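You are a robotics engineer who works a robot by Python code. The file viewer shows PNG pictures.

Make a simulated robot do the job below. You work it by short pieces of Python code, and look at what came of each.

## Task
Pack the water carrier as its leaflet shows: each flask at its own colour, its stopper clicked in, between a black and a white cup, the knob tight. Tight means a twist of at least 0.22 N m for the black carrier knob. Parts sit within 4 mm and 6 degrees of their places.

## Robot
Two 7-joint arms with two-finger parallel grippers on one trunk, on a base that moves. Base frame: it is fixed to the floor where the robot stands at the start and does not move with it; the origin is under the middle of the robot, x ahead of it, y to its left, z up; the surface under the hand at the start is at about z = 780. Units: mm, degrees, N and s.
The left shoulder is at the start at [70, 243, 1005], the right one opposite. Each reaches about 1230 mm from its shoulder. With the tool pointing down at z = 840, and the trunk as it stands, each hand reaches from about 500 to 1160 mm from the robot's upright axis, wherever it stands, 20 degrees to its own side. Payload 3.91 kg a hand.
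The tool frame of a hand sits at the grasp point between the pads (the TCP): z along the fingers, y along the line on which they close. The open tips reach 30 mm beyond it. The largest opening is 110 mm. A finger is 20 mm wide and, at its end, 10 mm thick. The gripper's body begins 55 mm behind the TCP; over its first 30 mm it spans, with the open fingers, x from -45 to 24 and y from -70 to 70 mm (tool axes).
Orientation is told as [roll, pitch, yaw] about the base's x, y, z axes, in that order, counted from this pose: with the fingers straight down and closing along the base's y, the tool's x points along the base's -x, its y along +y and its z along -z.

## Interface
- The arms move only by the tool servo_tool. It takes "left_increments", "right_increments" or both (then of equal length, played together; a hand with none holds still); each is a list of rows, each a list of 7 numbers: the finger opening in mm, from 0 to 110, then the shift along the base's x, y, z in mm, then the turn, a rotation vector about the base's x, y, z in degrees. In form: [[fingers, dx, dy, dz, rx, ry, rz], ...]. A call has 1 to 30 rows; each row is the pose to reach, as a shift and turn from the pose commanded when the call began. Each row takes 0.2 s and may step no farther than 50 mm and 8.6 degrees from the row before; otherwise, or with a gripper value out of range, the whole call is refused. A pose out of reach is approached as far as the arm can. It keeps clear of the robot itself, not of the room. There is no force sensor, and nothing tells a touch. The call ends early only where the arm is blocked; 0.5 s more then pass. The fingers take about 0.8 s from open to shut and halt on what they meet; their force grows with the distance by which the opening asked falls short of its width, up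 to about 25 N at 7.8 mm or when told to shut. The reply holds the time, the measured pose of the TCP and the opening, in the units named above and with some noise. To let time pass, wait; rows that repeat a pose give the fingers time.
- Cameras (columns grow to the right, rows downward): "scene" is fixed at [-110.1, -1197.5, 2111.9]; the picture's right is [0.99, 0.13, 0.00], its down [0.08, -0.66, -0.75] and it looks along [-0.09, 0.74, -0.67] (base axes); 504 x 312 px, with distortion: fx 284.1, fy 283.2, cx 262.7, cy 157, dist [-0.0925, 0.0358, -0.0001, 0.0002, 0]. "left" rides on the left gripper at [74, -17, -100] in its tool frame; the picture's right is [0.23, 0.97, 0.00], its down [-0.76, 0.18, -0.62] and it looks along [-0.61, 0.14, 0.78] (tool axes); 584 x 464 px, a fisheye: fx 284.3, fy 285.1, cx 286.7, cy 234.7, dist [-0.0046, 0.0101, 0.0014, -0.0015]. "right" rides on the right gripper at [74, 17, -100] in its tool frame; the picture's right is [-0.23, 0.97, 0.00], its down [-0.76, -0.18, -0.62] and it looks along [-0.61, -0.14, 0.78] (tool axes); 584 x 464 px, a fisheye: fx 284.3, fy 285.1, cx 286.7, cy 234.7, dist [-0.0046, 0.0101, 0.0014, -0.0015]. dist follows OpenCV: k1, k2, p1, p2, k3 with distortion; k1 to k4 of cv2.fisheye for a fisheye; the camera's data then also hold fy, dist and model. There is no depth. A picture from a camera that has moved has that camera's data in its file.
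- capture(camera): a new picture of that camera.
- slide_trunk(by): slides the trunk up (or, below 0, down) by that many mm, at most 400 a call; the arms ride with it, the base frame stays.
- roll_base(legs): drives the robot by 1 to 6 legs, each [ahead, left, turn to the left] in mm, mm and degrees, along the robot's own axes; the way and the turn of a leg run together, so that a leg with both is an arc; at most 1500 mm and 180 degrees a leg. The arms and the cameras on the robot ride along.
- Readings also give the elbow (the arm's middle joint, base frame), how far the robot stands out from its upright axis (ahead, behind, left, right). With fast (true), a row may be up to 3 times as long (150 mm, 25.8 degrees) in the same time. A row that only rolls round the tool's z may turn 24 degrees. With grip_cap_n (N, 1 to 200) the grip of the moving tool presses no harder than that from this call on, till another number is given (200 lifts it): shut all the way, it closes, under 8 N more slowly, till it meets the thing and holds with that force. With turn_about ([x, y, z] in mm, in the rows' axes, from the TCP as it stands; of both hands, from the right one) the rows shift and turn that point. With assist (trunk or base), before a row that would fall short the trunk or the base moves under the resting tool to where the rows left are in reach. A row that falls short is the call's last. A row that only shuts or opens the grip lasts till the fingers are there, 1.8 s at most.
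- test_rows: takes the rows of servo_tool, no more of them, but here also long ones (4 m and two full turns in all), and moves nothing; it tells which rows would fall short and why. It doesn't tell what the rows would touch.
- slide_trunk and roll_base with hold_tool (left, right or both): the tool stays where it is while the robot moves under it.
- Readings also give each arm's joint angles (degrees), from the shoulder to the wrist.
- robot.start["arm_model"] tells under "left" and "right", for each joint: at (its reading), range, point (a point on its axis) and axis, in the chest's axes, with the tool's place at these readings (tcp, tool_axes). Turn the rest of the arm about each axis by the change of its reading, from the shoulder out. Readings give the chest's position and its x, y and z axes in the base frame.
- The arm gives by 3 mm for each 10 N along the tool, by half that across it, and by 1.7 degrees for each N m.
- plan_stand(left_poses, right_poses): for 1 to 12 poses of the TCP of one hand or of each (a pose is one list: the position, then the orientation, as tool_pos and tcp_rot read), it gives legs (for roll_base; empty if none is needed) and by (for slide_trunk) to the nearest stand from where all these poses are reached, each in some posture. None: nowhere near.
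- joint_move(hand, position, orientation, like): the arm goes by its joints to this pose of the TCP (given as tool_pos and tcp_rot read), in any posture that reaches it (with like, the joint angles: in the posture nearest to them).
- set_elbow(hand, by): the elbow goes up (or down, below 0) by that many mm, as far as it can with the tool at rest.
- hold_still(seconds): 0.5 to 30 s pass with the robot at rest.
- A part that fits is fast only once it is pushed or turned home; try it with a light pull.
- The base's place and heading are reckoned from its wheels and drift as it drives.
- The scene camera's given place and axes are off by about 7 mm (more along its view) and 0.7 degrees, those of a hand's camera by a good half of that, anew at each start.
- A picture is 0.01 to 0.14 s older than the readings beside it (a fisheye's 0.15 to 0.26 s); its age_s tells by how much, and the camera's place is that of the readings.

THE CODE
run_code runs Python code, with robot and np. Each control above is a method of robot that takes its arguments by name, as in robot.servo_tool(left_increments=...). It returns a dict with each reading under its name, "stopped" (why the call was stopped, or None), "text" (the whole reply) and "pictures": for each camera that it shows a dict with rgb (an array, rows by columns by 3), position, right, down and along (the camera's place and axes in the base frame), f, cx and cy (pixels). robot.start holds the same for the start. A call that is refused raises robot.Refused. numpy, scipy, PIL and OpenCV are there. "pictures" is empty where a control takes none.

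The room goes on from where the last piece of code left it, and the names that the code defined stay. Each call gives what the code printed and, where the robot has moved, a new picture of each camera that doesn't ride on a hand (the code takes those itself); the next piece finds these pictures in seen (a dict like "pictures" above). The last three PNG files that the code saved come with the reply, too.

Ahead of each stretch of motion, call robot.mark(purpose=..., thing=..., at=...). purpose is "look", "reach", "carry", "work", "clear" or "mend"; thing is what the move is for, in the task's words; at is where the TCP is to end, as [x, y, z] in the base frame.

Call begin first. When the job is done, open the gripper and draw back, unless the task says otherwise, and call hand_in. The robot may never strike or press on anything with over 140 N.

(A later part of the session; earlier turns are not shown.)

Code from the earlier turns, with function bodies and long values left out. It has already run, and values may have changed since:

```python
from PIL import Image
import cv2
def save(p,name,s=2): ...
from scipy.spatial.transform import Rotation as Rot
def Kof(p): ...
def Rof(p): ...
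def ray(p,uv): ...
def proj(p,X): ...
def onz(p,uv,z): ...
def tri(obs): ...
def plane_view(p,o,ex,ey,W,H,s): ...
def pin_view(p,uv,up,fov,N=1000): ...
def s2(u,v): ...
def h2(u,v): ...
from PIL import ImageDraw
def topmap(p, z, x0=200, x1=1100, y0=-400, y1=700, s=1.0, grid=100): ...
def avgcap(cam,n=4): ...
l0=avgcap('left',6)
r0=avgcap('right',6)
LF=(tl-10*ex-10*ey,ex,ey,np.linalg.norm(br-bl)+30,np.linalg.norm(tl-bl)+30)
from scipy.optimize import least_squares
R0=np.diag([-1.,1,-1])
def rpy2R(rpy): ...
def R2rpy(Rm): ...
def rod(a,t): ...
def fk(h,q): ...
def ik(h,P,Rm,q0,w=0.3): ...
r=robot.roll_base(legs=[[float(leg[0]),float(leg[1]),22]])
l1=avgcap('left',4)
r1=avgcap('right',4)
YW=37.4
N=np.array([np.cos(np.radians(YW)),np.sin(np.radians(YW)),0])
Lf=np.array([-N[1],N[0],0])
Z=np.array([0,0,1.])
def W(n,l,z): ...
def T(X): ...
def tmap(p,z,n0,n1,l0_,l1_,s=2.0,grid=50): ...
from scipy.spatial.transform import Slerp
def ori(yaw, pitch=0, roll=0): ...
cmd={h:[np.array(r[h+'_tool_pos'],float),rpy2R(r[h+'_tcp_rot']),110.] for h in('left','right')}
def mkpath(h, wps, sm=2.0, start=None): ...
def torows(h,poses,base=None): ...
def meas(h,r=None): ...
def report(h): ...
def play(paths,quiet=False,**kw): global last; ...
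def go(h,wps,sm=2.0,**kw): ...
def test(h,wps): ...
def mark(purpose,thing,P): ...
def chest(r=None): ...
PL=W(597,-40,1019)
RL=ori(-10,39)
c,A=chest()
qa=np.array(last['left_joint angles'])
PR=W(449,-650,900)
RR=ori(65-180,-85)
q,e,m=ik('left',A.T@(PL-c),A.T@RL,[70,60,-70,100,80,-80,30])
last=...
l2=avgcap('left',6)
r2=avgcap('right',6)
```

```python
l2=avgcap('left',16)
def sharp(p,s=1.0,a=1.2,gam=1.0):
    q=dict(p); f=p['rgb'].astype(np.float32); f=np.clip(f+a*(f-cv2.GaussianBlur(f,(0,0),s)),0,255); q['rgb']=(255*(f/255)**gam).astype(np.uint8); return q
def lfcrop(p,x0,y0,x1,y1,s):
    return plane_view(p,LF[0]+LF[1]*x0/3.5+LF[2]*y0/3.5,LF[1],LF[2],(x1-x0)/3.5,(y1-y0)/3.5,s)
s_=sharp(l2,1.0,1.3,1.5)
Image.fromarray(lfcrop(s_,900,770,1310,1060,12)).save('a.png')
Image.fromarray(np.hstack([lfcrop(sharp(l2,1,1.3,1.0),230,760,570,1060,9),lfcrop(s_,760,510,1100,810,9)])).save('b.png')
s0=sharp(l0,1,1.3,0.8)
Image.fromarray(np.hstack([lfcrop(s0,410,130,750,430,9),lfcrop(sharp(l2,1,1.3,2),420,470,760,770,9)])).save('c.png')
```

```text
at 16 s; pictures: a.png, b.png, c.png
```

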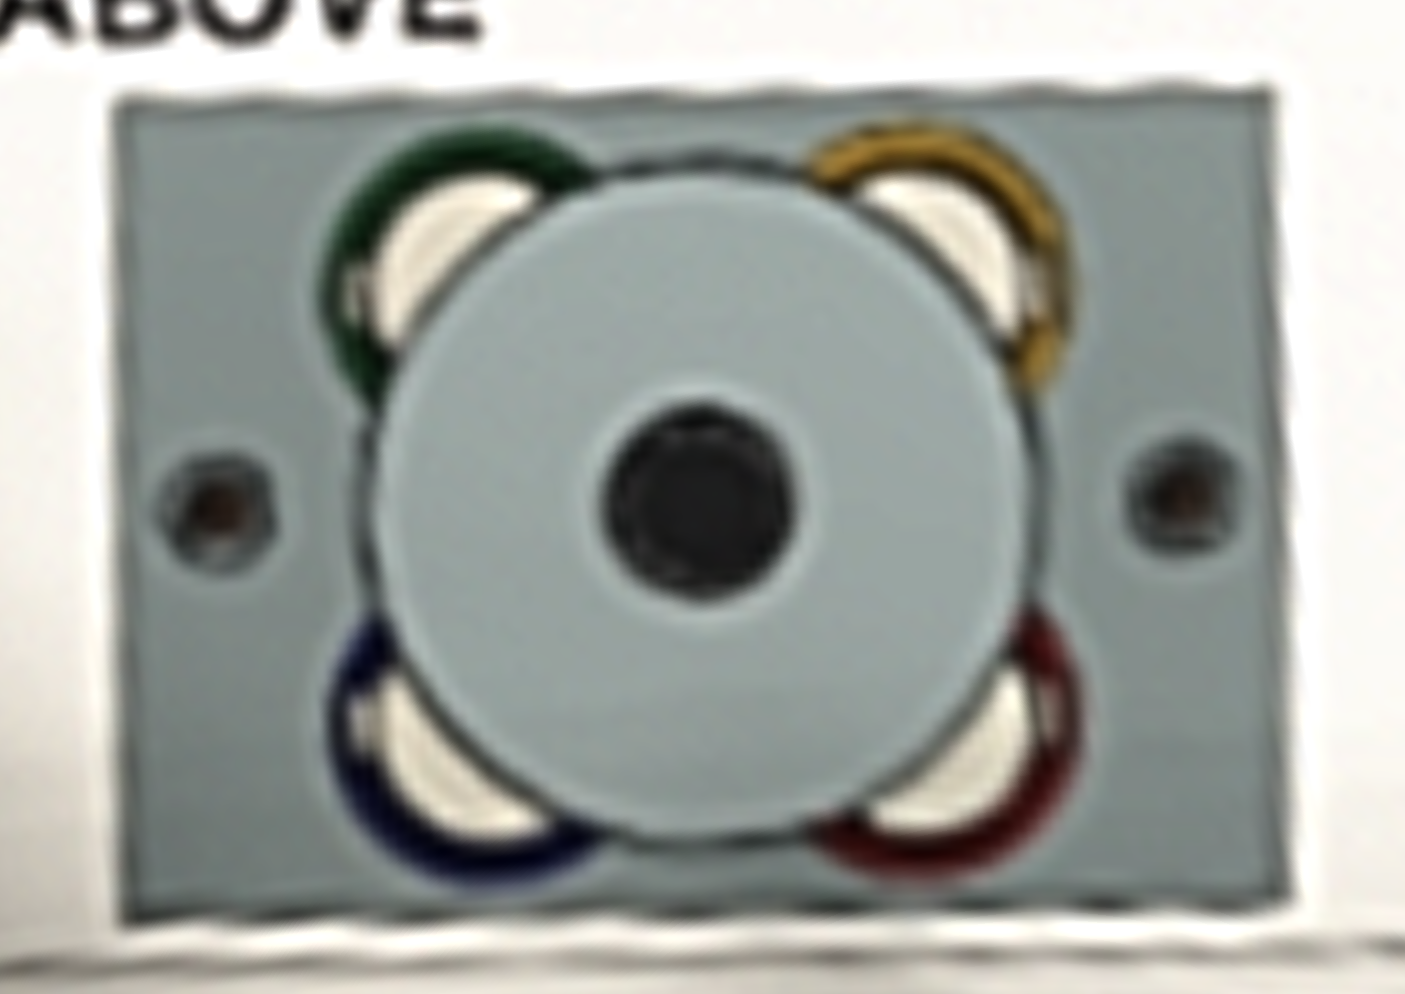

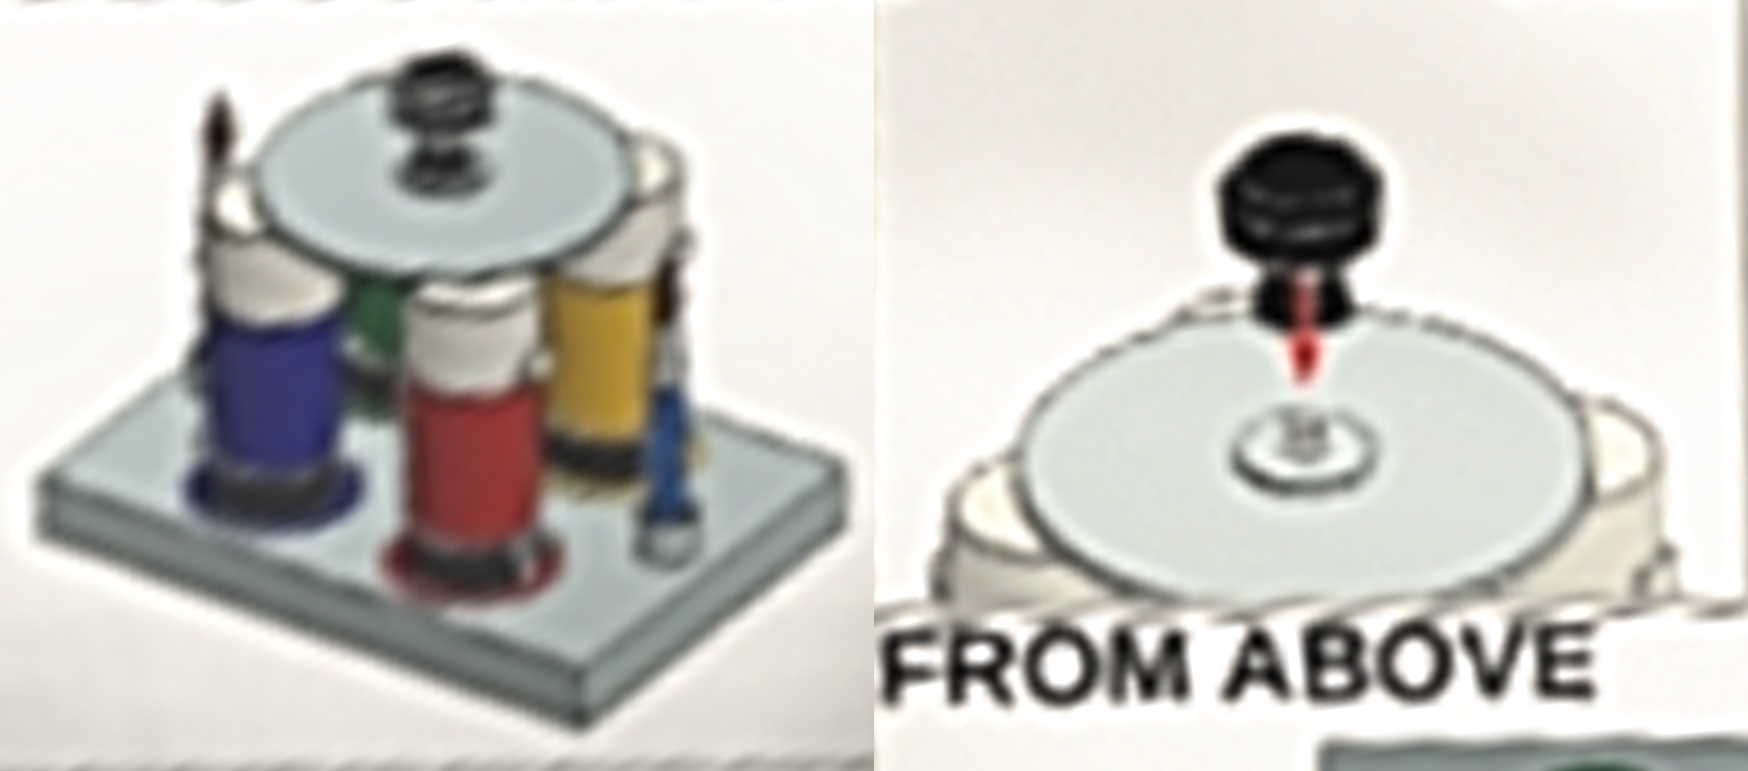

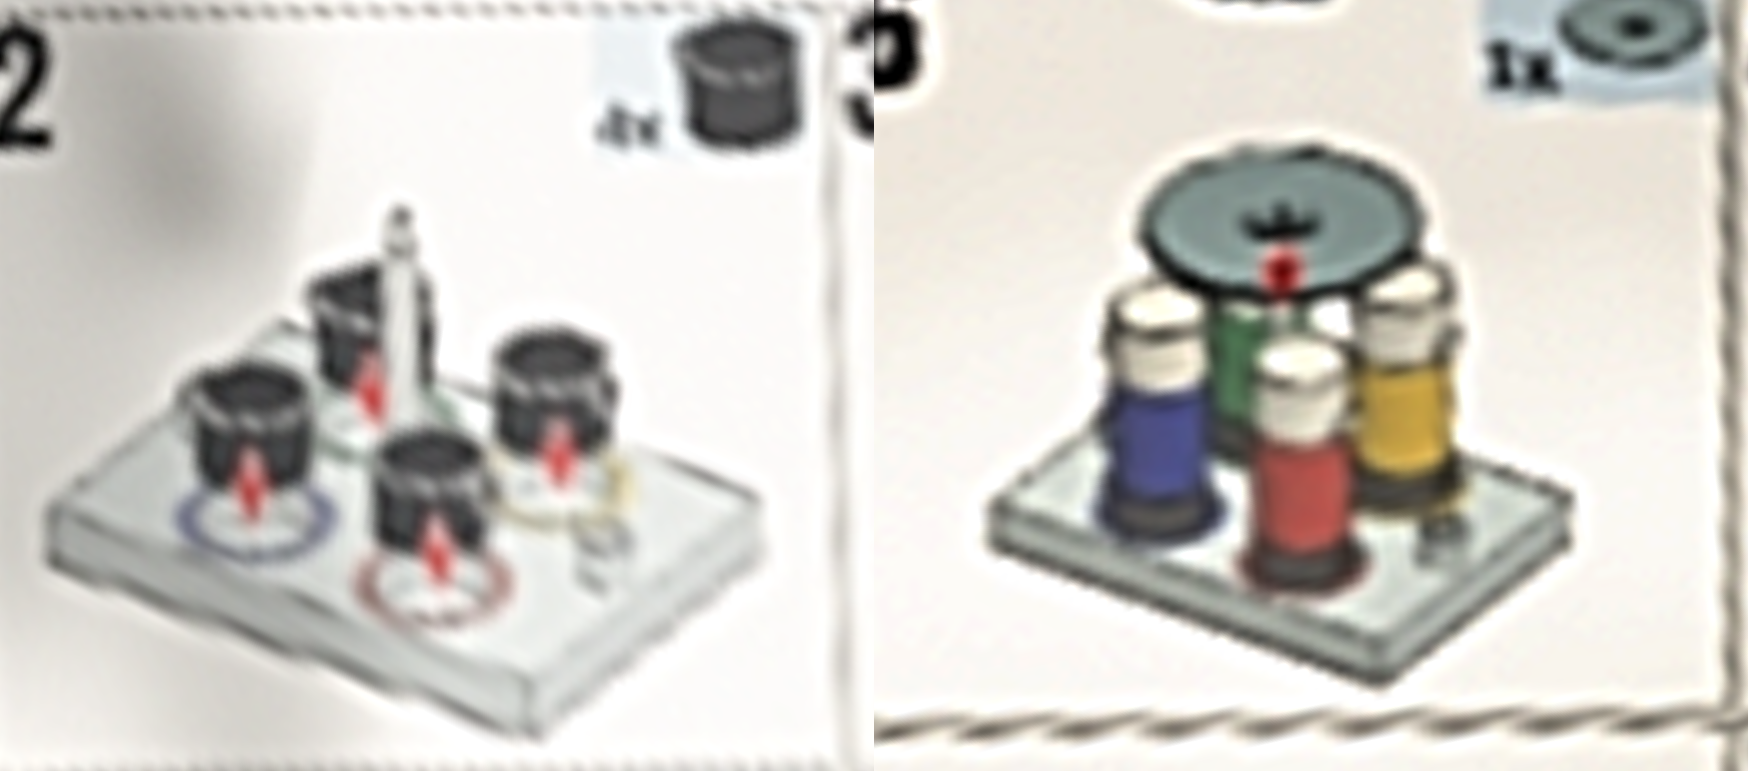

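```python
P=W(462,-24,885)
mark('reach','black cup',W(467,-24,835))
go('left',[(P,ori(0,-12),60)])
l3=avgcap('left',8); r3=avgcap('right',8)
save(l3,'l.png'); save(r3,'r.png')
tmap(sharp(l3,1,1,0.6),812,410,600,-200,220,3.6).save('a.png')
test('left',[(W(500,-24,980),None,None),(W(594,-383,980),ori(91,-12),None),(W(594,-383,840),ori(91,-12),None),(W(515,-385,840),ori(91,-12),None)])
test('left',[(W(500,-24,980),None,None),(W(594,-461,980),ori(-89,-12),None),(W(594,-461,840),ori(-89,-12),None),(W(515,-461,840),ori(-89,-12),None)])
```

```text
left T [460.2 -23.9 884. ] err [-1.8  0.1 -1. ] rot err [ 0.1   0.2  -0.12] grip 60.3 q [68, 61, -77, 115, 88, -92, 69] elbow [ 280.  433. 1102.] t 18.5
every row is in reach
every row is in reach
at 18 s; pictures: scene, l.png, r.png, a.png
```

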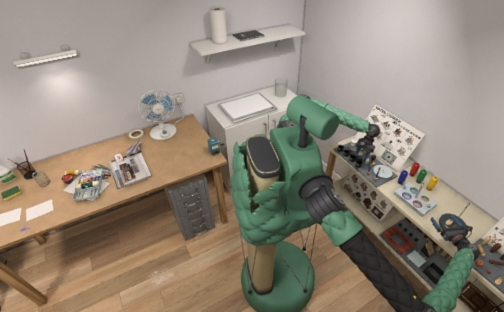

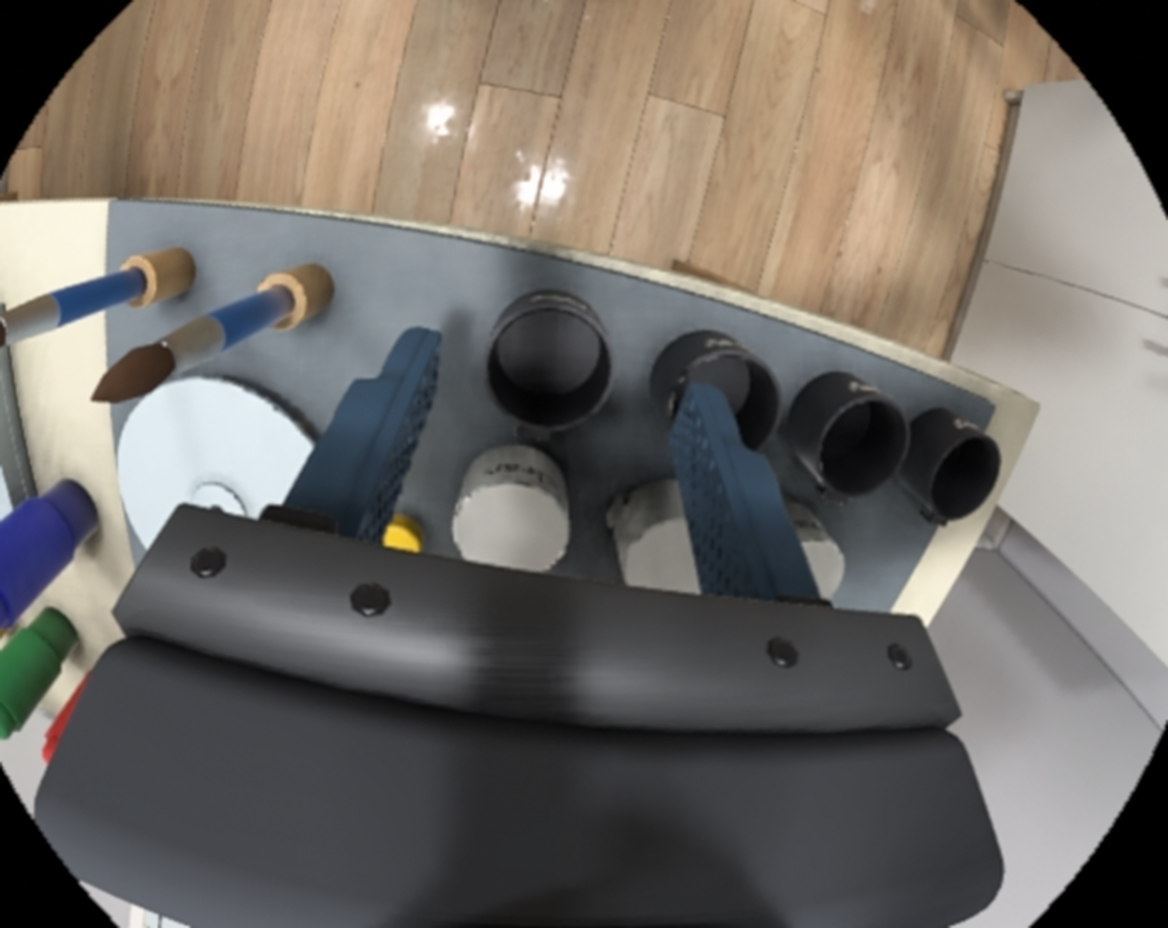

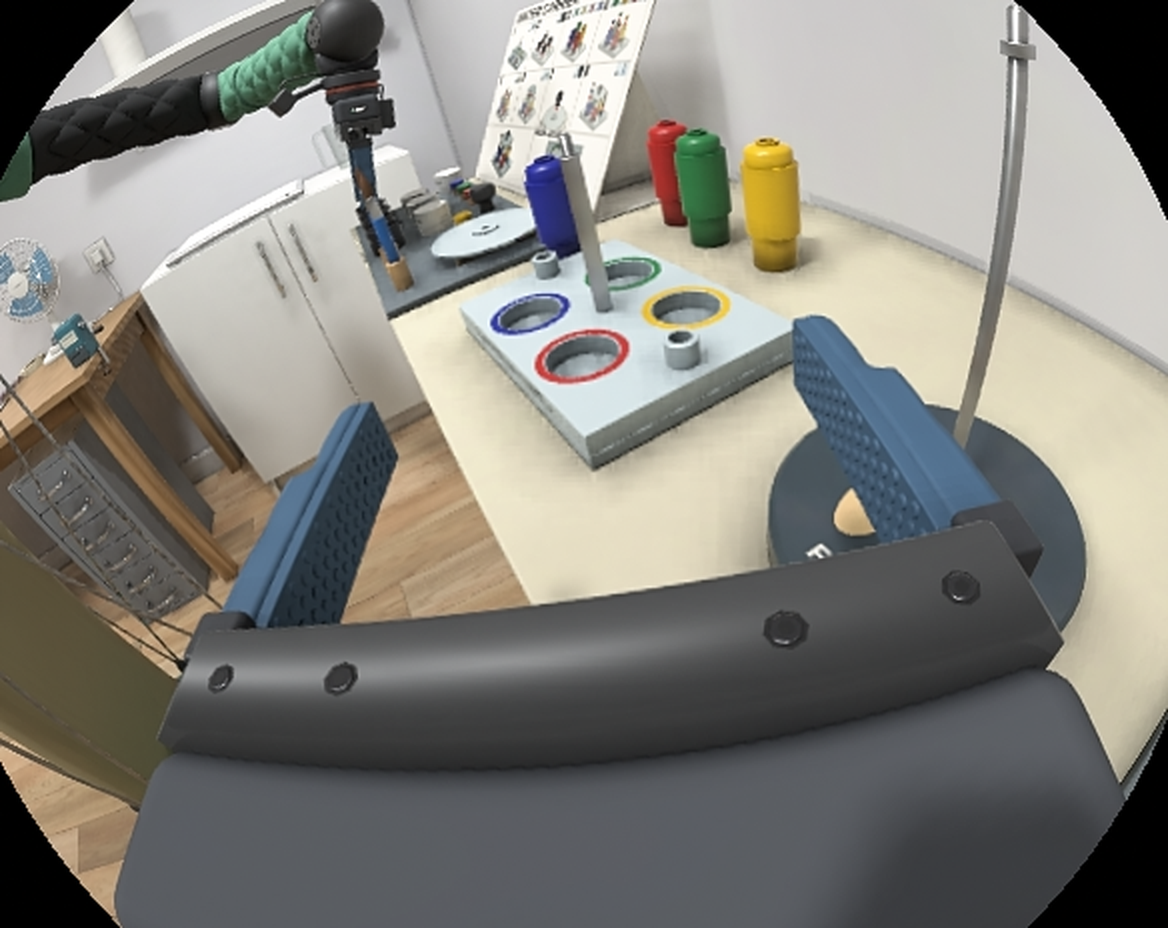

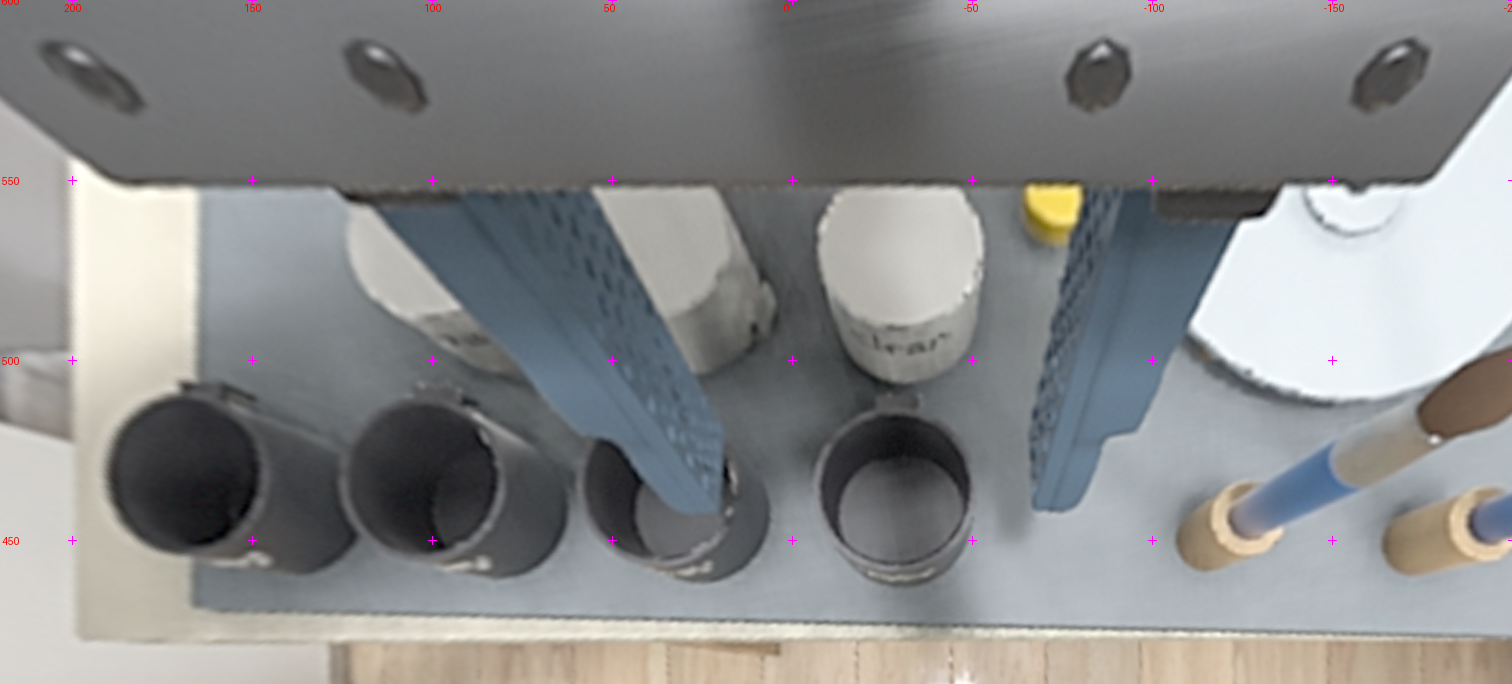

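```python
from scipy.ndimage import map_coordinates, gaussian_filter1d
def samp(p,Xt):
    X=Xt[...,0:1]*N+Xt[...,1:2]*Lf+Xt[...,2:3]*Z
    uv=proj(p,X); f=p['rgb'].astype(float)
    if 'spl' not in p or p.get('splid')!=id(p['rgb']):
        from scipy.ndimage import spline_filter
        p['spl']=[spline_filter(f[...,k]) for k in range(3)]; p['splid']=id(p['rgb'])
    return np.stack([map_coordinates(p['spl'][k],[uv[...,1],uv[...,0]],order=3,prefilter=False,mode='nearest') for k in range(3)],-1)
def gray(v): return v.mean(-1)
def chroma(v): return v.max(-1)-v.min(-1)
def cfit(p,c,r,tol=4,f=gray,sign=-1,arc=(0,360),fixr=False,it=3,ridge=False,minfrac=0.3):
    c=np.array(c,float); r0_=r
    an=np.radians(np.concatenate([np.arange(a,b,5.) for a,b in (arc if isinstance(arc,list) else [arc])]))
    for k in range(it):
        t=tol if k==0 else max(1.5,tol*0.5)
        rr=r+np.arange(-t-1,t+1.01,0.1)
        X=np.stack([c[0]+np.cos(an)[:,None]*rr,c[1]+np.sin(an)[:,None]*rr,np.full((len(an),len(rr)),c[2])],-1)
        v=f(samp(p,X)); g=sign*(-gaussian_filter1d(v,5,axis=1,order=2,mode='nearest') if ridge else gaussian_filter1d(v,3,axis=1,order=1,mode='nearest'))
        g=g[:,10:-10]; j=g.argmax(1); w=g.max(1); ok=(j>0)&(j<g.shape[1]-1)&(w>minfrac*np.median(w))&(w>0)
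        pts=X[np.arange(len(an)),j+10][ok,:2]
        if len(pts)<6: return None
        s=least_squares(lambda x:np.linalg.norm(pts-x[:2],axis=1)-(r0_ if fixr else x[2]),[c[0],c[1],r],loss='cauchy',f_scale=0.4)
        c[:2]=s.x[:2]; r=r0_ if fixr else s.x[2]
    return dict(c=c,r=r,pts=pts,mad=np.median(np.abs(s.fun)),n=len(pts)/len(an),uv=proj(p,W(*c)))
def patch(p,c,half,s,circles=(),gam=0.8,pts=None):
    im=tmap(sharp(p,1,0.5,gam),c[2],c[0]-half,c[0]+half,c[1]-half,c[1]+half,s,0); d=ImageDraw.Draw(im)
    def px(x): return ((c[1]+half-x[1])*s,(c[0]+half-x[0])*s)
    for cc,r in circles:
        for a in np.radians(np.arange(0,360,10)):
            x=T(onz(p,proj(p,W(cc[0]+r*np.cos(a),cc[1]+r*np.sin(a),cc[2])),c[2])); u,v=px(x); d.ellipse([u-1,v-1,u+1,v+1],fill=(255,0,255))
    if pts is not None:
        for x in pts: u,v=px(x); d.ellipse([u-1,v-1,u+1,v+1],fill=(0,255,0))
    return im
def sheet(ims,cols,name,labels=None):
    w=max(i.width for i in ims);h=max(i.height for i in ims); S=Image.new('RGB',(w*cols,h*((len(ims)+cols-1)//cols)))
    for k,i in enumerate(ims):
        S.paste(i,(w*(k%cols),h*(k//cols)))
        if labels: ImageDraw.Draw(S).text((w*(k%cols)+3,h*(k//cols)+3),labels[k],fill=(255,0,0))
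    S.save(name)
redc=lambda v:v[...,0]-v[...,1:].mean(-1); grnc=lambda v:v[...,1]-v[...,0]; bluc=lambda v:v[...,2]-v[...,:2].mean(-1); yelc=lambda v:v[...,0]-v[...,2]
FE={'Rb':((515,-385,808),29,bluc,-1),'Rr':((517,-461,808),29,redc,-1),'Rg':((593,-383,808),29,grnc,-1),'Ry':((594,-460,808),29,yelc,-1),
 'w1':((527,-28,823),22,gray,-1),'w2':((530,38,823),22,gray,-1),'w3':((532,98,823),22,gray,-1),'w4':((600,162,823),22,gray,-1),
 'sr':((597,27,808),11.5,redc,-1),'sg':((597,73,808),11.5,grnc,-1),'sb':((597,118,808),11.5,bluc,-1),'sy':((555,-69,808),11.5,yelc,-1),
 'D':((556,-157,805),62,gray,-1),'Dh':((556,-157,808),4.5,gray,1),
 'fb':((595,-280,881),6,bluc,1),'fr':((724,-274,881),6,redc,1),'fg':((711,-340,881),6,grnc,1),'fy':((718,-417,881),6,yelc,1),
 'k1':((465,-28,820),21,gray,1),'k2':((466,35,820),21,gray,1),'k3':((468,97,820),21,gray,1),'k4':((470,160,820),21,gray,1)}
V={'l0':l0,'l1':l1,'l2':l2,'l3':l3,'r0':r0,'r1':r1,'r2':r2}
vis={'l0':'Rb Ry w1 sr sg sb sy D Dh fb fr fg fy','l1':'Rb Rr Rg w2 w3 w4 sr sg sb D Dh fb k1 k2 k3 k4','l2':'w4 sg sb fb fr fg fy','l3':'w1 D k1 k3 k4','r0':'Rb Rr Rg Ry fb fr fg fy','r1':'Rb Rr Rg Ry w1 w2 w3 w4 sr sg sb sy D Dh fb fr fg fy k1 k2','r2':'Rb Rr Rg Ry D'}
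OB={};ims=[];lb=[]
for v,fs in vis.items():
    for k in fs.split():
        c,r,f,sg=FE[k]; o=cfit(V[v],c,r,tol=min(6,r*0.8),f=f,sign=sg,ridge=k[0]=='k',it=4)
        if o is None: print(v,k,'none'); continue
        OB[v,k]=o; hf=r*1.4+4; ims.append(patch(V[v],c,hf,80/hf,[(o['c'],o['r'])])); lb.append(f"{v} {k} r{o['r']:.1f} m{o['mad']:.2f}")
sheet(ims,10,'a.png',lb)
```

```text
at 18 s; pictures: a.png
```

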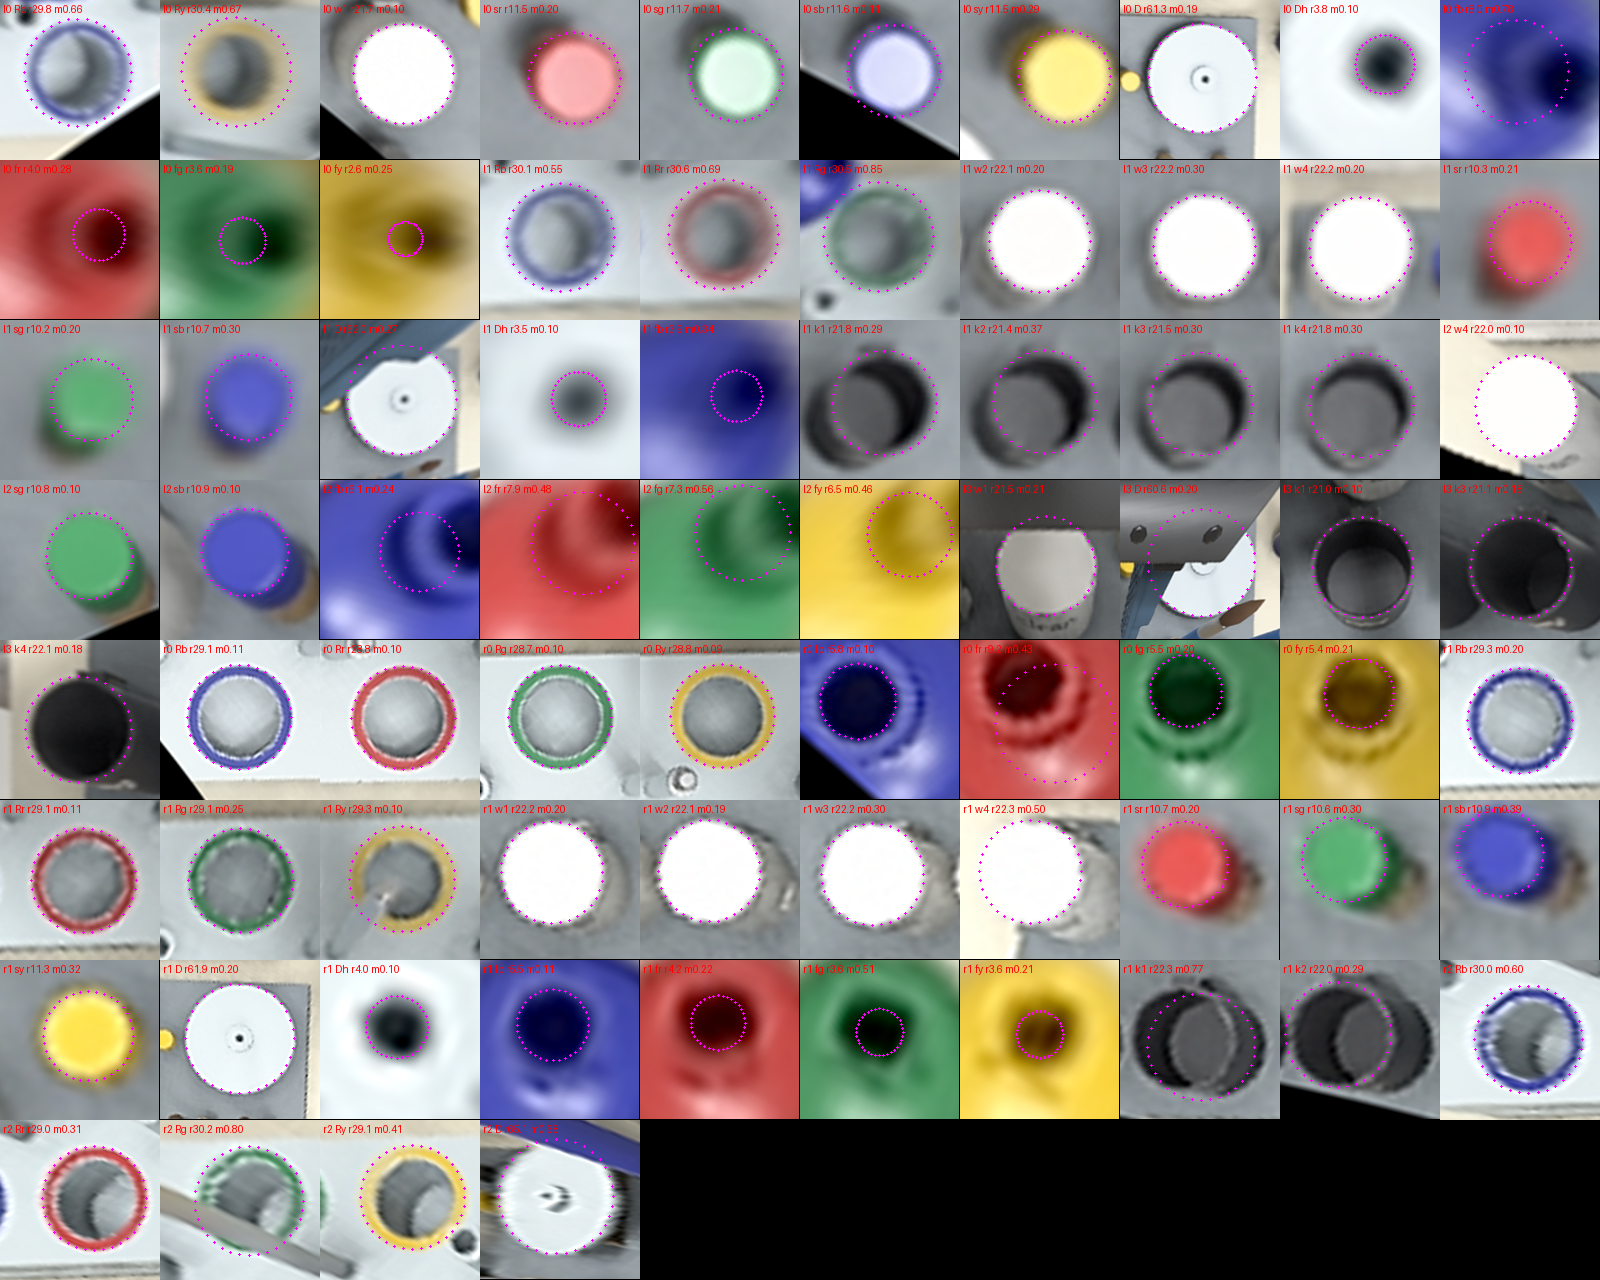

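```python
ps=[robot.capture(camera='left')['pictures']['left'] for i in range(5)]
print([p['position'] for p in ps],[p['along'] for p in ps])
for k in [('l0','fb'),('l0','fr'),('l0','fg'),('l0','fy'),('l1','fb'),('l2','fb'),('l2','fr'),('l2','fg'),('l2','fy'),('r0','fr'),('r1','k1'),('r1','k2'),('r2','D'),('r1','sb'),('r1','sg'),('r1','sr'),('r1','fg'),('r1','fy'),('r1','fr'),('l3','D')]: OB.pop(k,None)
obs={k:(o['uv'],0.35) for k,o in OB.items()}
# leaflet marks by correlation against l2
def lfpt(x,y): return LF[0]+LF[1]*x/3.5+LF[2]*y/3.5
def match(pa,pb,X,half=16,srch=16,s=3):
    def pv(p,h): return cv2.cvtColor(plane_view(p,X-h*LF[1]-h*LF[2],LF[1],LF[2],2*h,2*h,s),cv2.COLOR_RGB2GRAY).astype(np.float32)
    a=cv2.GaussianBlur(pv(pa,half),(0,0),2);b=pv(pb,half+srch); m=cv2.matchTemplate(b,a,cv2.TM_CCOEFF_NORMED); _,mx,_,loc=cv2.minMaxLoc(m)
    return proj(pb,X+(loc[0]/s-srch)*LF[1]+(loc[1]/s-srch)*LF[2]),mx
marks={'A':(230,340),'B':(920,330),'C':(225,640),'E':(580,630),'F':(927,610),'G':(1270,630),'H':(400,910),'I':(1104,915),'J':(900,770),'K':(1250,330)}
for k,xy in marks.items():
    X=lfpt(*xy); got=[]
    for v in('l0','l1','r1'):
        uv,mx=match(l2,V[v],X,half=22)
        if mx>0.88: obs[v,'m'+k]=(uv,0.5); got.append((v,round(mx,2)))
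    if got: obs['l2','m'+k]=(proj(l2,X),0.3)
    print(k,got)
def addpt(v,k,uv2,sg=0.6): obs[v,k]=(np.array(h2(*uv2)),sg)
addpt('l1','matR',(198,238));addpt('r1','matR',(644,69));addpt('l3','matR',(109,199))
addpt('l1','matL',(546,193));addpt('l3','matL',(994,404))
addpt('l1','tabL',(592,181));addpt('l3','tabL',(1040,403))
addpt('l1','b2',(221,285),1);addpt('r1','b2',(795,52),1);addpt('l3','b2',(93,400),1)
addpt('l1','b1',(172,295),1);addpt('r1','b1',(725,76),1)
def corr(p,x,dx=None):
    q=dict(p); Rc=Rof(p); pos=np.array(p['position'])+Rc@x[:3]; Rc=Rc@Rot.from_rotvec(x[3:6],degrees=True).as_matrix()
    if dx is not None: pos=pos+dx[:3]; Rc=Rot.from_rotvec(dx[3:6],degrees=True).as_matrix()@Rc
    q['position']=pos;q['right'],q['down'],q['along']=Rc.T; return q
def BA(obs,extra=None,verbose=True):
    keys=sorted({k for v,k in obs}); keys=[k for k in keys if sum(kk==k for v,kk in obs)>1]; vs=sorted({v for v,k in obs})
    X0=np.array([tri([(V[v],obs[v,kk][0]) for v,kk in obs if kk==k])[0] for k in keys])
    byv={v:[k for k in keys if (v,k) in obs] for v in vs}
    def views(x):
        out={}
        for i,v in enumerate(vs):
            q=corr(V[v],x[0:6] if v[0]=='l' else x[6:12],x[15+6*i:21+6*i])
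            if v in('l0','r0'):
                Rz=Rot.from_euler('z',x[14],degrees=True).as_matrix(); q['position']=Rz@q['position']+[x[12],x[13],0]
                for a in('right','down','along'): q[a]=Rz@q[a]
            out[v]=q
        return out
    nv=15+6*len(vs)
    def f(x,det=False):
        X=x[nv:].reshape(-1,3); vv=views(x); res=[];D={}
        for v in vs:
            if not byv[v]: continue
            e=proj(vv[v],X[[keys.index(k) for k in byv[v]]])-np.array([obs[v,k][0] for k in byv[v]])
            D[v]=dict(zip(byv[v],e)); res.append((e/np.array([obs[v,k][1] for k in byv[v]])[:,None]).ravel())
        if det: return D
        res=np.concatenate(res); res=np.sign(res)*np.sqrt(2*4*(np.sqrt(1+res**2/4)-1))
        pri=np.r_[x[:12]/np.tile([2.5]*3+[.3]*3,2),x[12:15]/[4,4,.3],x[15:nv]/np.tile([.25]*3+[.04]*3,len(vs))]
        return np.r_[res,pri,extra(x,dict(zip(keys,X))) if extra else []]
    s=least_squares(f,np.r_[np.zeros(nv),X0.ravel()])
    sd=np.sqrt(np.diag(np.linalg.inv(s.jac.T@s.jac)))
    print('cost',s.cost,len(s.fun)-len(s.x)); print('left',s.x[:6].round(2),sd[:6].round(2),'\nright',s.x[6:12].round(2),sd[6:12].round(2),'\nbase',s.x[12:15].round(2))
    PT={k:T(X) for k,X in zip(keys,s.x[nv:].reshape(-1,3))}
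    if verbose:
        for i,k in enumerate(keys): print(k,PT[k].round(1),sd[nv+3*i:nv+3*i+3].round(1),end=' | ')
        print()
        for v,d in f(s.x,True).items(): print(v,s.x[15+6*vs.index(v):21+6*vs.index(v)].round(2),{k:e.round(1).tolist() for k,e in d.items() if np.abs(e).max()>0.6})
    return s.x,PT,views(s.x)
x,PT,VV=BA(obs)
```

```text
[array([351.3, 216.2, 998.6]), array([351.3, 216.2, 998.6]), array([351.3, 216.2, 998.6]), array([351.3, 216.2, 998.6]), array([351.3, 216.2, 998.6])] [array([ 0.253 ,  0.374 , -0.8922]), array([ 0.253 ,  0.374 , -0.8922]), array([ 0.253 ,  0.374 , -0.8922]), array([ 0.253 ,  0.374 , -0.8922]), array([ 0.253 ,  0.374 , -0.8922])]
A [('r1', 0.95)]
B [('r1', 0.98)]
C [('l0', 0.96), ('l1', 0.93), ('r1', 0.96)]
E [('l0', 0.96), ('l1', 0.9), ('r1', 0.95)]
F [('l1', 0.97), ('r1', 0.98)]
G []
H [('l0', 0.98), ('l1', 0.96), ('r1', 0.98)]
I [('l0', 0.98), ('r1', 0.99)]
J [('l0', 0.95), ('r1', 0.92)]
K []
cost 11.290887069737934 83
left [ 1.24  0.43 -2.7   0.09 -0.19  0.03] [1.22 0.9  0.75 0.1  0.08 0.1 ] 
right [-1.68 -0.17  1.88  0.02  0.15 -0.69] [1.19 1.45 1.23 0.15 0.13 0.13] 
base [-0.09 -3.34  0.22]
D [ 553.6 -160.8  805.6] [0.7 1.3 1.2] | Dh [ 553.4 -160.9  809.3] [0.7 1.3 1.2] | Rb [ 513.7 -388.8  807.7] [0.6 1.1 1.1] | Rg [ 591.3 -386.   808.2] [0.7 1.2 1.2] | Rr [ 516.6 -466.9  807.6] [0.7 1.1 1.2] | Ry [ 594.4 -463.9  807.8] [0.8 1.2 1.2] | b1 [ 452.  -187.6  916.4] [1.6 1.7 3.1] | b2 [ 453.3 -122.6  916.8] [1.4 1.3 1.6] | fb [ 592.5 -281.8  887. ] [0.6 1.4 2.7] | k1 [459.9 -28.9 825.2] [1.  1.3 1.9] | k3 [463.6  96.5 822.9] [1.1 1.5 1.1] | k4 [464.8 159.3 823.5] [1.2 1.5 1. ] | mA [755.6 154.7 971.7] [1.1 2.8 1.3] | mB [758.2 -44.8 973.8] [1.3 1.7 1. ] | mC [711.4 154.3 897.3] [1.  1.6 1.3] | mE [713.5  53.1 899.2] [0.8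 1.5 1.2] | mF [717.1 -46.7 903.5] [1.2 1.6 1.3] | mH [673.  103.5 830.9] [0.9 1.6 1.4] | mI [673.6 -97.3 827.4] [0.9 1.4 1.3] | mJ [694.1 -38.8 863.7] [0.8 1.5 1.2] | matL [433.2 195.  787.7] [1.4 1.8 1.5] | matR [ 423.1 -231.8  789.6] [1.  1.3 1.7] | sb [594.9 115.5 811.8] [1.  1.4 1.4] | sg [594.   70.  811.6] [1.  1.4 1.4] | sr [593.3  24.2 811. ] [1.  1.5 2. ] | sy [551.  -75.9 808.3] [0.8 1.4 1.3] | tabL [423.5 243.1 778.9] [1.5 1.8 1.6] | w1 [524.5 -30.2 823.4] [0.8 1.3 1. ] | w2 [527.6  36.9 823.2] [1.  1.5 1.7] | w3 [527.5  95.1 822.8] [1.1 1.5 1.7] | w4 [595.5 160.9 822.7] [1.1 1.5 1.5] | 
l0 [-0.02 -0.05  0.07 -0.02 -0.   -0.  ] {}
l1 [-0.01  0.   -0.    0.01  0.01 -0.01] {'b2': [-0.8, 0.3], 'matR': [-0.4, 0.7]}
l2 [ 0.02 -0.05 -0.05 -0.01 -0.01  0.  ] {}
l3 [-0.03  0.11 -0.02  0.01  0.   -0.  ] {}
r0 [ 0.02  0.04  0.01  0.01 -0.    0.  ] {}
r1 [ 0.02 -0.06 -0.01 -0.02 -0.    0.01] {}
r2 [ 0.01  0.02  0.    0.    0.   -0.01] {}
at 18 s; pictures: none, as the robot has not moved
```

```python
CAL={'left':x[:6].copy(),'right':x[6:12].copy()}
NOM={'left':np.array([74,-17,-100.]),'right':np.array([74,17,-100.])}
def zoom(p,u0,v0,u1,v1,s,pts=(),gam=0.8,lines=()):
    im=Image.fromarray(sharp(p,1,0.6,gam)['rgb'][v0:v1,u0:u1]).resize(((u1-u0)*s,(v1-v0)*s),Image.BICUBIC); d=ImageDraw.Draw(im)
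    cv=lambda X:(proj(p,X)-[u0-.5,v0-.5])*s
    for X in pts:
        u,v=cv(X); d.ellipse([u-1.2,v-1.2,u+1.2,v+1.2],fill=(255,0,255))
    for ln in lines: d.line([tuple(a) for a in cv(np.array(ln))],fill=(0,255,0))
    return im
tp,tR,_=meas('left'); print('cam in tool',tR.T@(l3['position']-tp)); CR={'left':tR.T@Rof(l3)}
print(CR['left'].T.round(4))
tp,tR,_=meas('right'); CR['right']=tR.T@Rof(r3); print(tR.T@(r3['position']-tp),CR['right'].T.round(4))
def toolcam(p,h='left'):
    q=dict(p); q['position']=NOM[h]; q['right'],q['down'],q['along']=CR[h].T; return corr(q,CAL[h])
def fl(w): return [[[x_,s*w/2,z_] for x_,z_ in[(10,-20),(10,30),(-10,30),(-10,-20)]] for s in(-1,1)]
a=zoom(toolcam(l2),130,140,450,300,5,lines=fl(110.2),gam=0.6); b=zoom(toolcam(l3),130,140,450,300,5,lines=fl(60.3),gam=0.6)
sheet([a,b],1,'a.png')
```

```text
cam in tool [  72.84907363  -17.60983587 -101.52830222]
[[ 2.281e-01  9.736e-01 -8.000e-04]
 [-7.614e-01  1.779e-01 -6.234e-01]
 [-6.068e-01  1.428e-01  7.819e-01]]
[  76.65582355   19.13045284 -101.28045463] [[-0.2266  0.974   0.0025]
 [-0.7613 -0.1755 -0.6242]
 [-0.6075 -0.1433  0.7813]]
at 18 s; pictures: a.png
```

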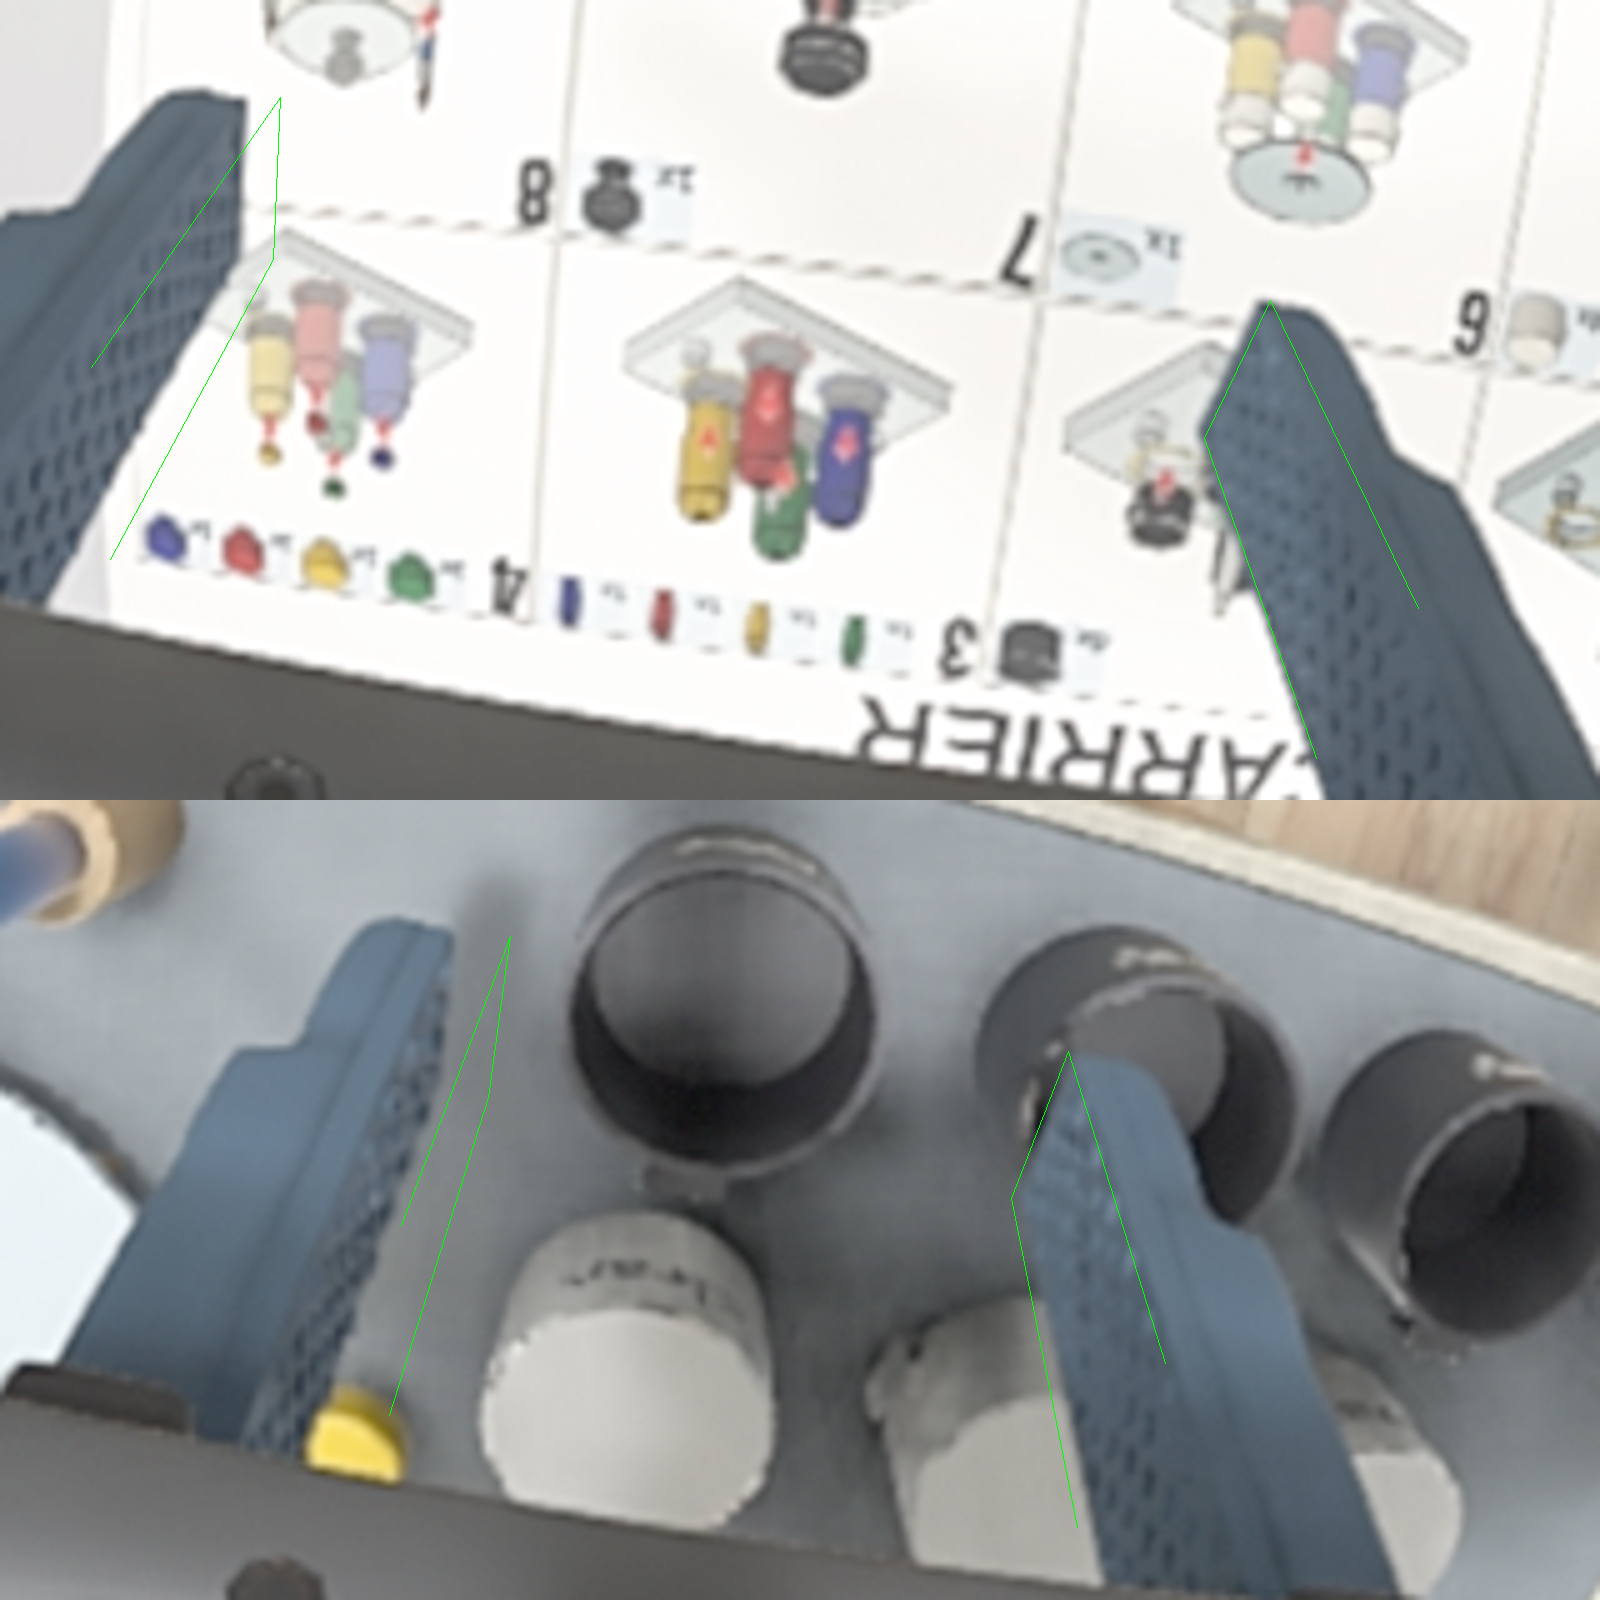

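```python
c1=robot.capture(camera='left'); print(c1['text'],{k:v for k,v in c1.items() if k not in('pictures','text')})
l3b=avgcap('left',8)
print(np.abs(l3b['rgb'].astype(int)-l3['rgb']).max(), np.abs(l3b['rgb'].astype(int)-l3['rgb']).mean(),l3b['position'],l3['position'])
for h,p in(('left',l0),('right',r0)):
    tp,tR,_=meas(h,robot.start); print(h,tR.T@(p['position']-tp))
print('r1',rpy2R([-0.1,0.1,22.0]).T@(r1['position']-[580.1,27.5,1301.1]),'l1',rpy2R([-0.1,0.1,21.7]).T@(l1['position']-[179.4,422.6,1284.9]))
print('l2',rpy2R(R2rpy(RL)).T@(l2['position']-W(596.5,-39.1,1018.4)),'r2',RR.T@(r2['position']-W(446.5,-650.3,902.5)),r2['position'],r3['position'])
print(T(meas('right')[0]))
tc=toolcam(l3)
def onplane(p,uv,ax,val):
    d=ray(p,uv)[0];o=p['position']; return o+d*(val-o[ax])/d[ax]
z5=lambda u,v:(130+(u+.5)/5-.5,140+(v+.5)/5-.5)
for nm,uv in[('110 Ln',(245,100)),('110 Lf',(241,255)),('110 Rn',(1262,302)),('110 Rf',(1200,432)),('60 Ln',(453,132)),('60 Lf',(443,285)),('60 Rn',(1075,255)),('60 Rf',(1022,385))]:
    print(nm,onplane(tc,z5(*uv),2,30).round(1))
```

```text
taken {'stopped': None, 'taken': ''}
2 0.30568143796252556 [351.3 216.2 998.6] [351.3 216.2 998.6]
left [ 72.9 -17.5 -99.3]
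right [  73.74777969   16.77342636 -101.73061072]
r1 [  72.89321277   16.58367479 -101.30202991] l1 [  72.34286531  -17.62829264 -100.3432765 ]
l2 [  72.80947365  -17.5439874  -101.93771873] r2 [  73.4751967    19.38951891 -102.16651628] [ 789.1 -334.4  984.6] [ 789.3 -334.4  984.3]
[ 446.53206193 -651.43915117  899.3       ]
110 Ln [  9. -59.  30.]
110 Lf [-10.2 -58.9  30. ]
110 Rn [ 9.5 54.2 30. ]
110 Rf [-9.3 54.2 30. ]
60 Ln [  9.3 -36.1  30. ]
60 Lf [ -9.5 -35.3  30. ]
60 Rn [ 9.7 31.1 30. ]
60 Rf [-8.  30.8 30. ]
at 18 s; pictures: none, as the robot has not moved
```

```python
last=robot.hold_still(seconds=0.5); report('left'); report('right')
l3b=avgcap('left',8); r3b=avgcap('right',8)
print(np.abs(l3b['rgb'].astype(int)-l3['rgb']).max(), np.abs(l3b['rgb'].astype(int)-l3['rgb']).mean(),l3b['position'],l3['position'],l3b['along'],l3['along'],r3b['position'])
def incmd(p,P,Rm): return (Rm.T@(p['position']-P)).round(2),(Rm.T@Rof(p)).T.round(4).tolist()
print('l2',incmd(l2,PL,RL)); print('l3',incmd(l3b,*cmd['left'][:2])); print('r',incmd(r3b,*cmd['right'][:2]))
a=zoom(toolcam(l3b),130,140,450,300,5,lines=fl(60.3),gam=0.6)
d=np.clip(128+3*(l3b['rgb'].astype(int)-l3['rgb']),0,255).astype(np.uint8)
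sheet([a,Image.fromarray(d[140:300,130:450]).resize((1600,800))],1,'a.png')
```

```text
left T [460.2 -23.8 884.2] err [-1.8  0.2 -0.8] rot err [ 0.1   0.2  -0.12] grip 60.3 q [68, 61, -77, 115, 88, -92, 69] elbow [ 280.  433. 1102.] t 19.0
right T [ 446.5 -651.4  899.4] err [-2.5 -1.4 -0.6] rot err [ 0.12  0.02 -0.1 ] grip 110.0 q [44, 58, -56, 91, -24, 53, -95] elbow [-129. -887.  993.] t 19.0
220 2.9521113800976226 [351.2 216.2 998.7] [351.3 216.2 998.6] [ 0.2533  0.3742 -0.892 ] [ 0.253   0.374  -0.8922] [ 789.2 -334.4  984.5]
l2 (array([  73.69,  -16.74, -101.88]), [[0.2248, 0.9744, -0.0033], [-0.7643, 0.1743, -0.6208], [-0.6044, 0.1421, 0.7839]])
l3 (array([  74.2 ,  -17.56, -100.47]), [[0.2264, 0.974, -0.0036], [-0.7637, 0.1752, -0.6214], [-0.6046, 0.1434, 0.7835]])
r (array([  75.75,   17.35, -103.72]), [[-0.2279, 0.9737, 0.0013], [-0.7622, -0.1776, -0.6225], [-0.6059, -0.1429, 0.7826]])
at 19 s; pictures: scene, a.png
```

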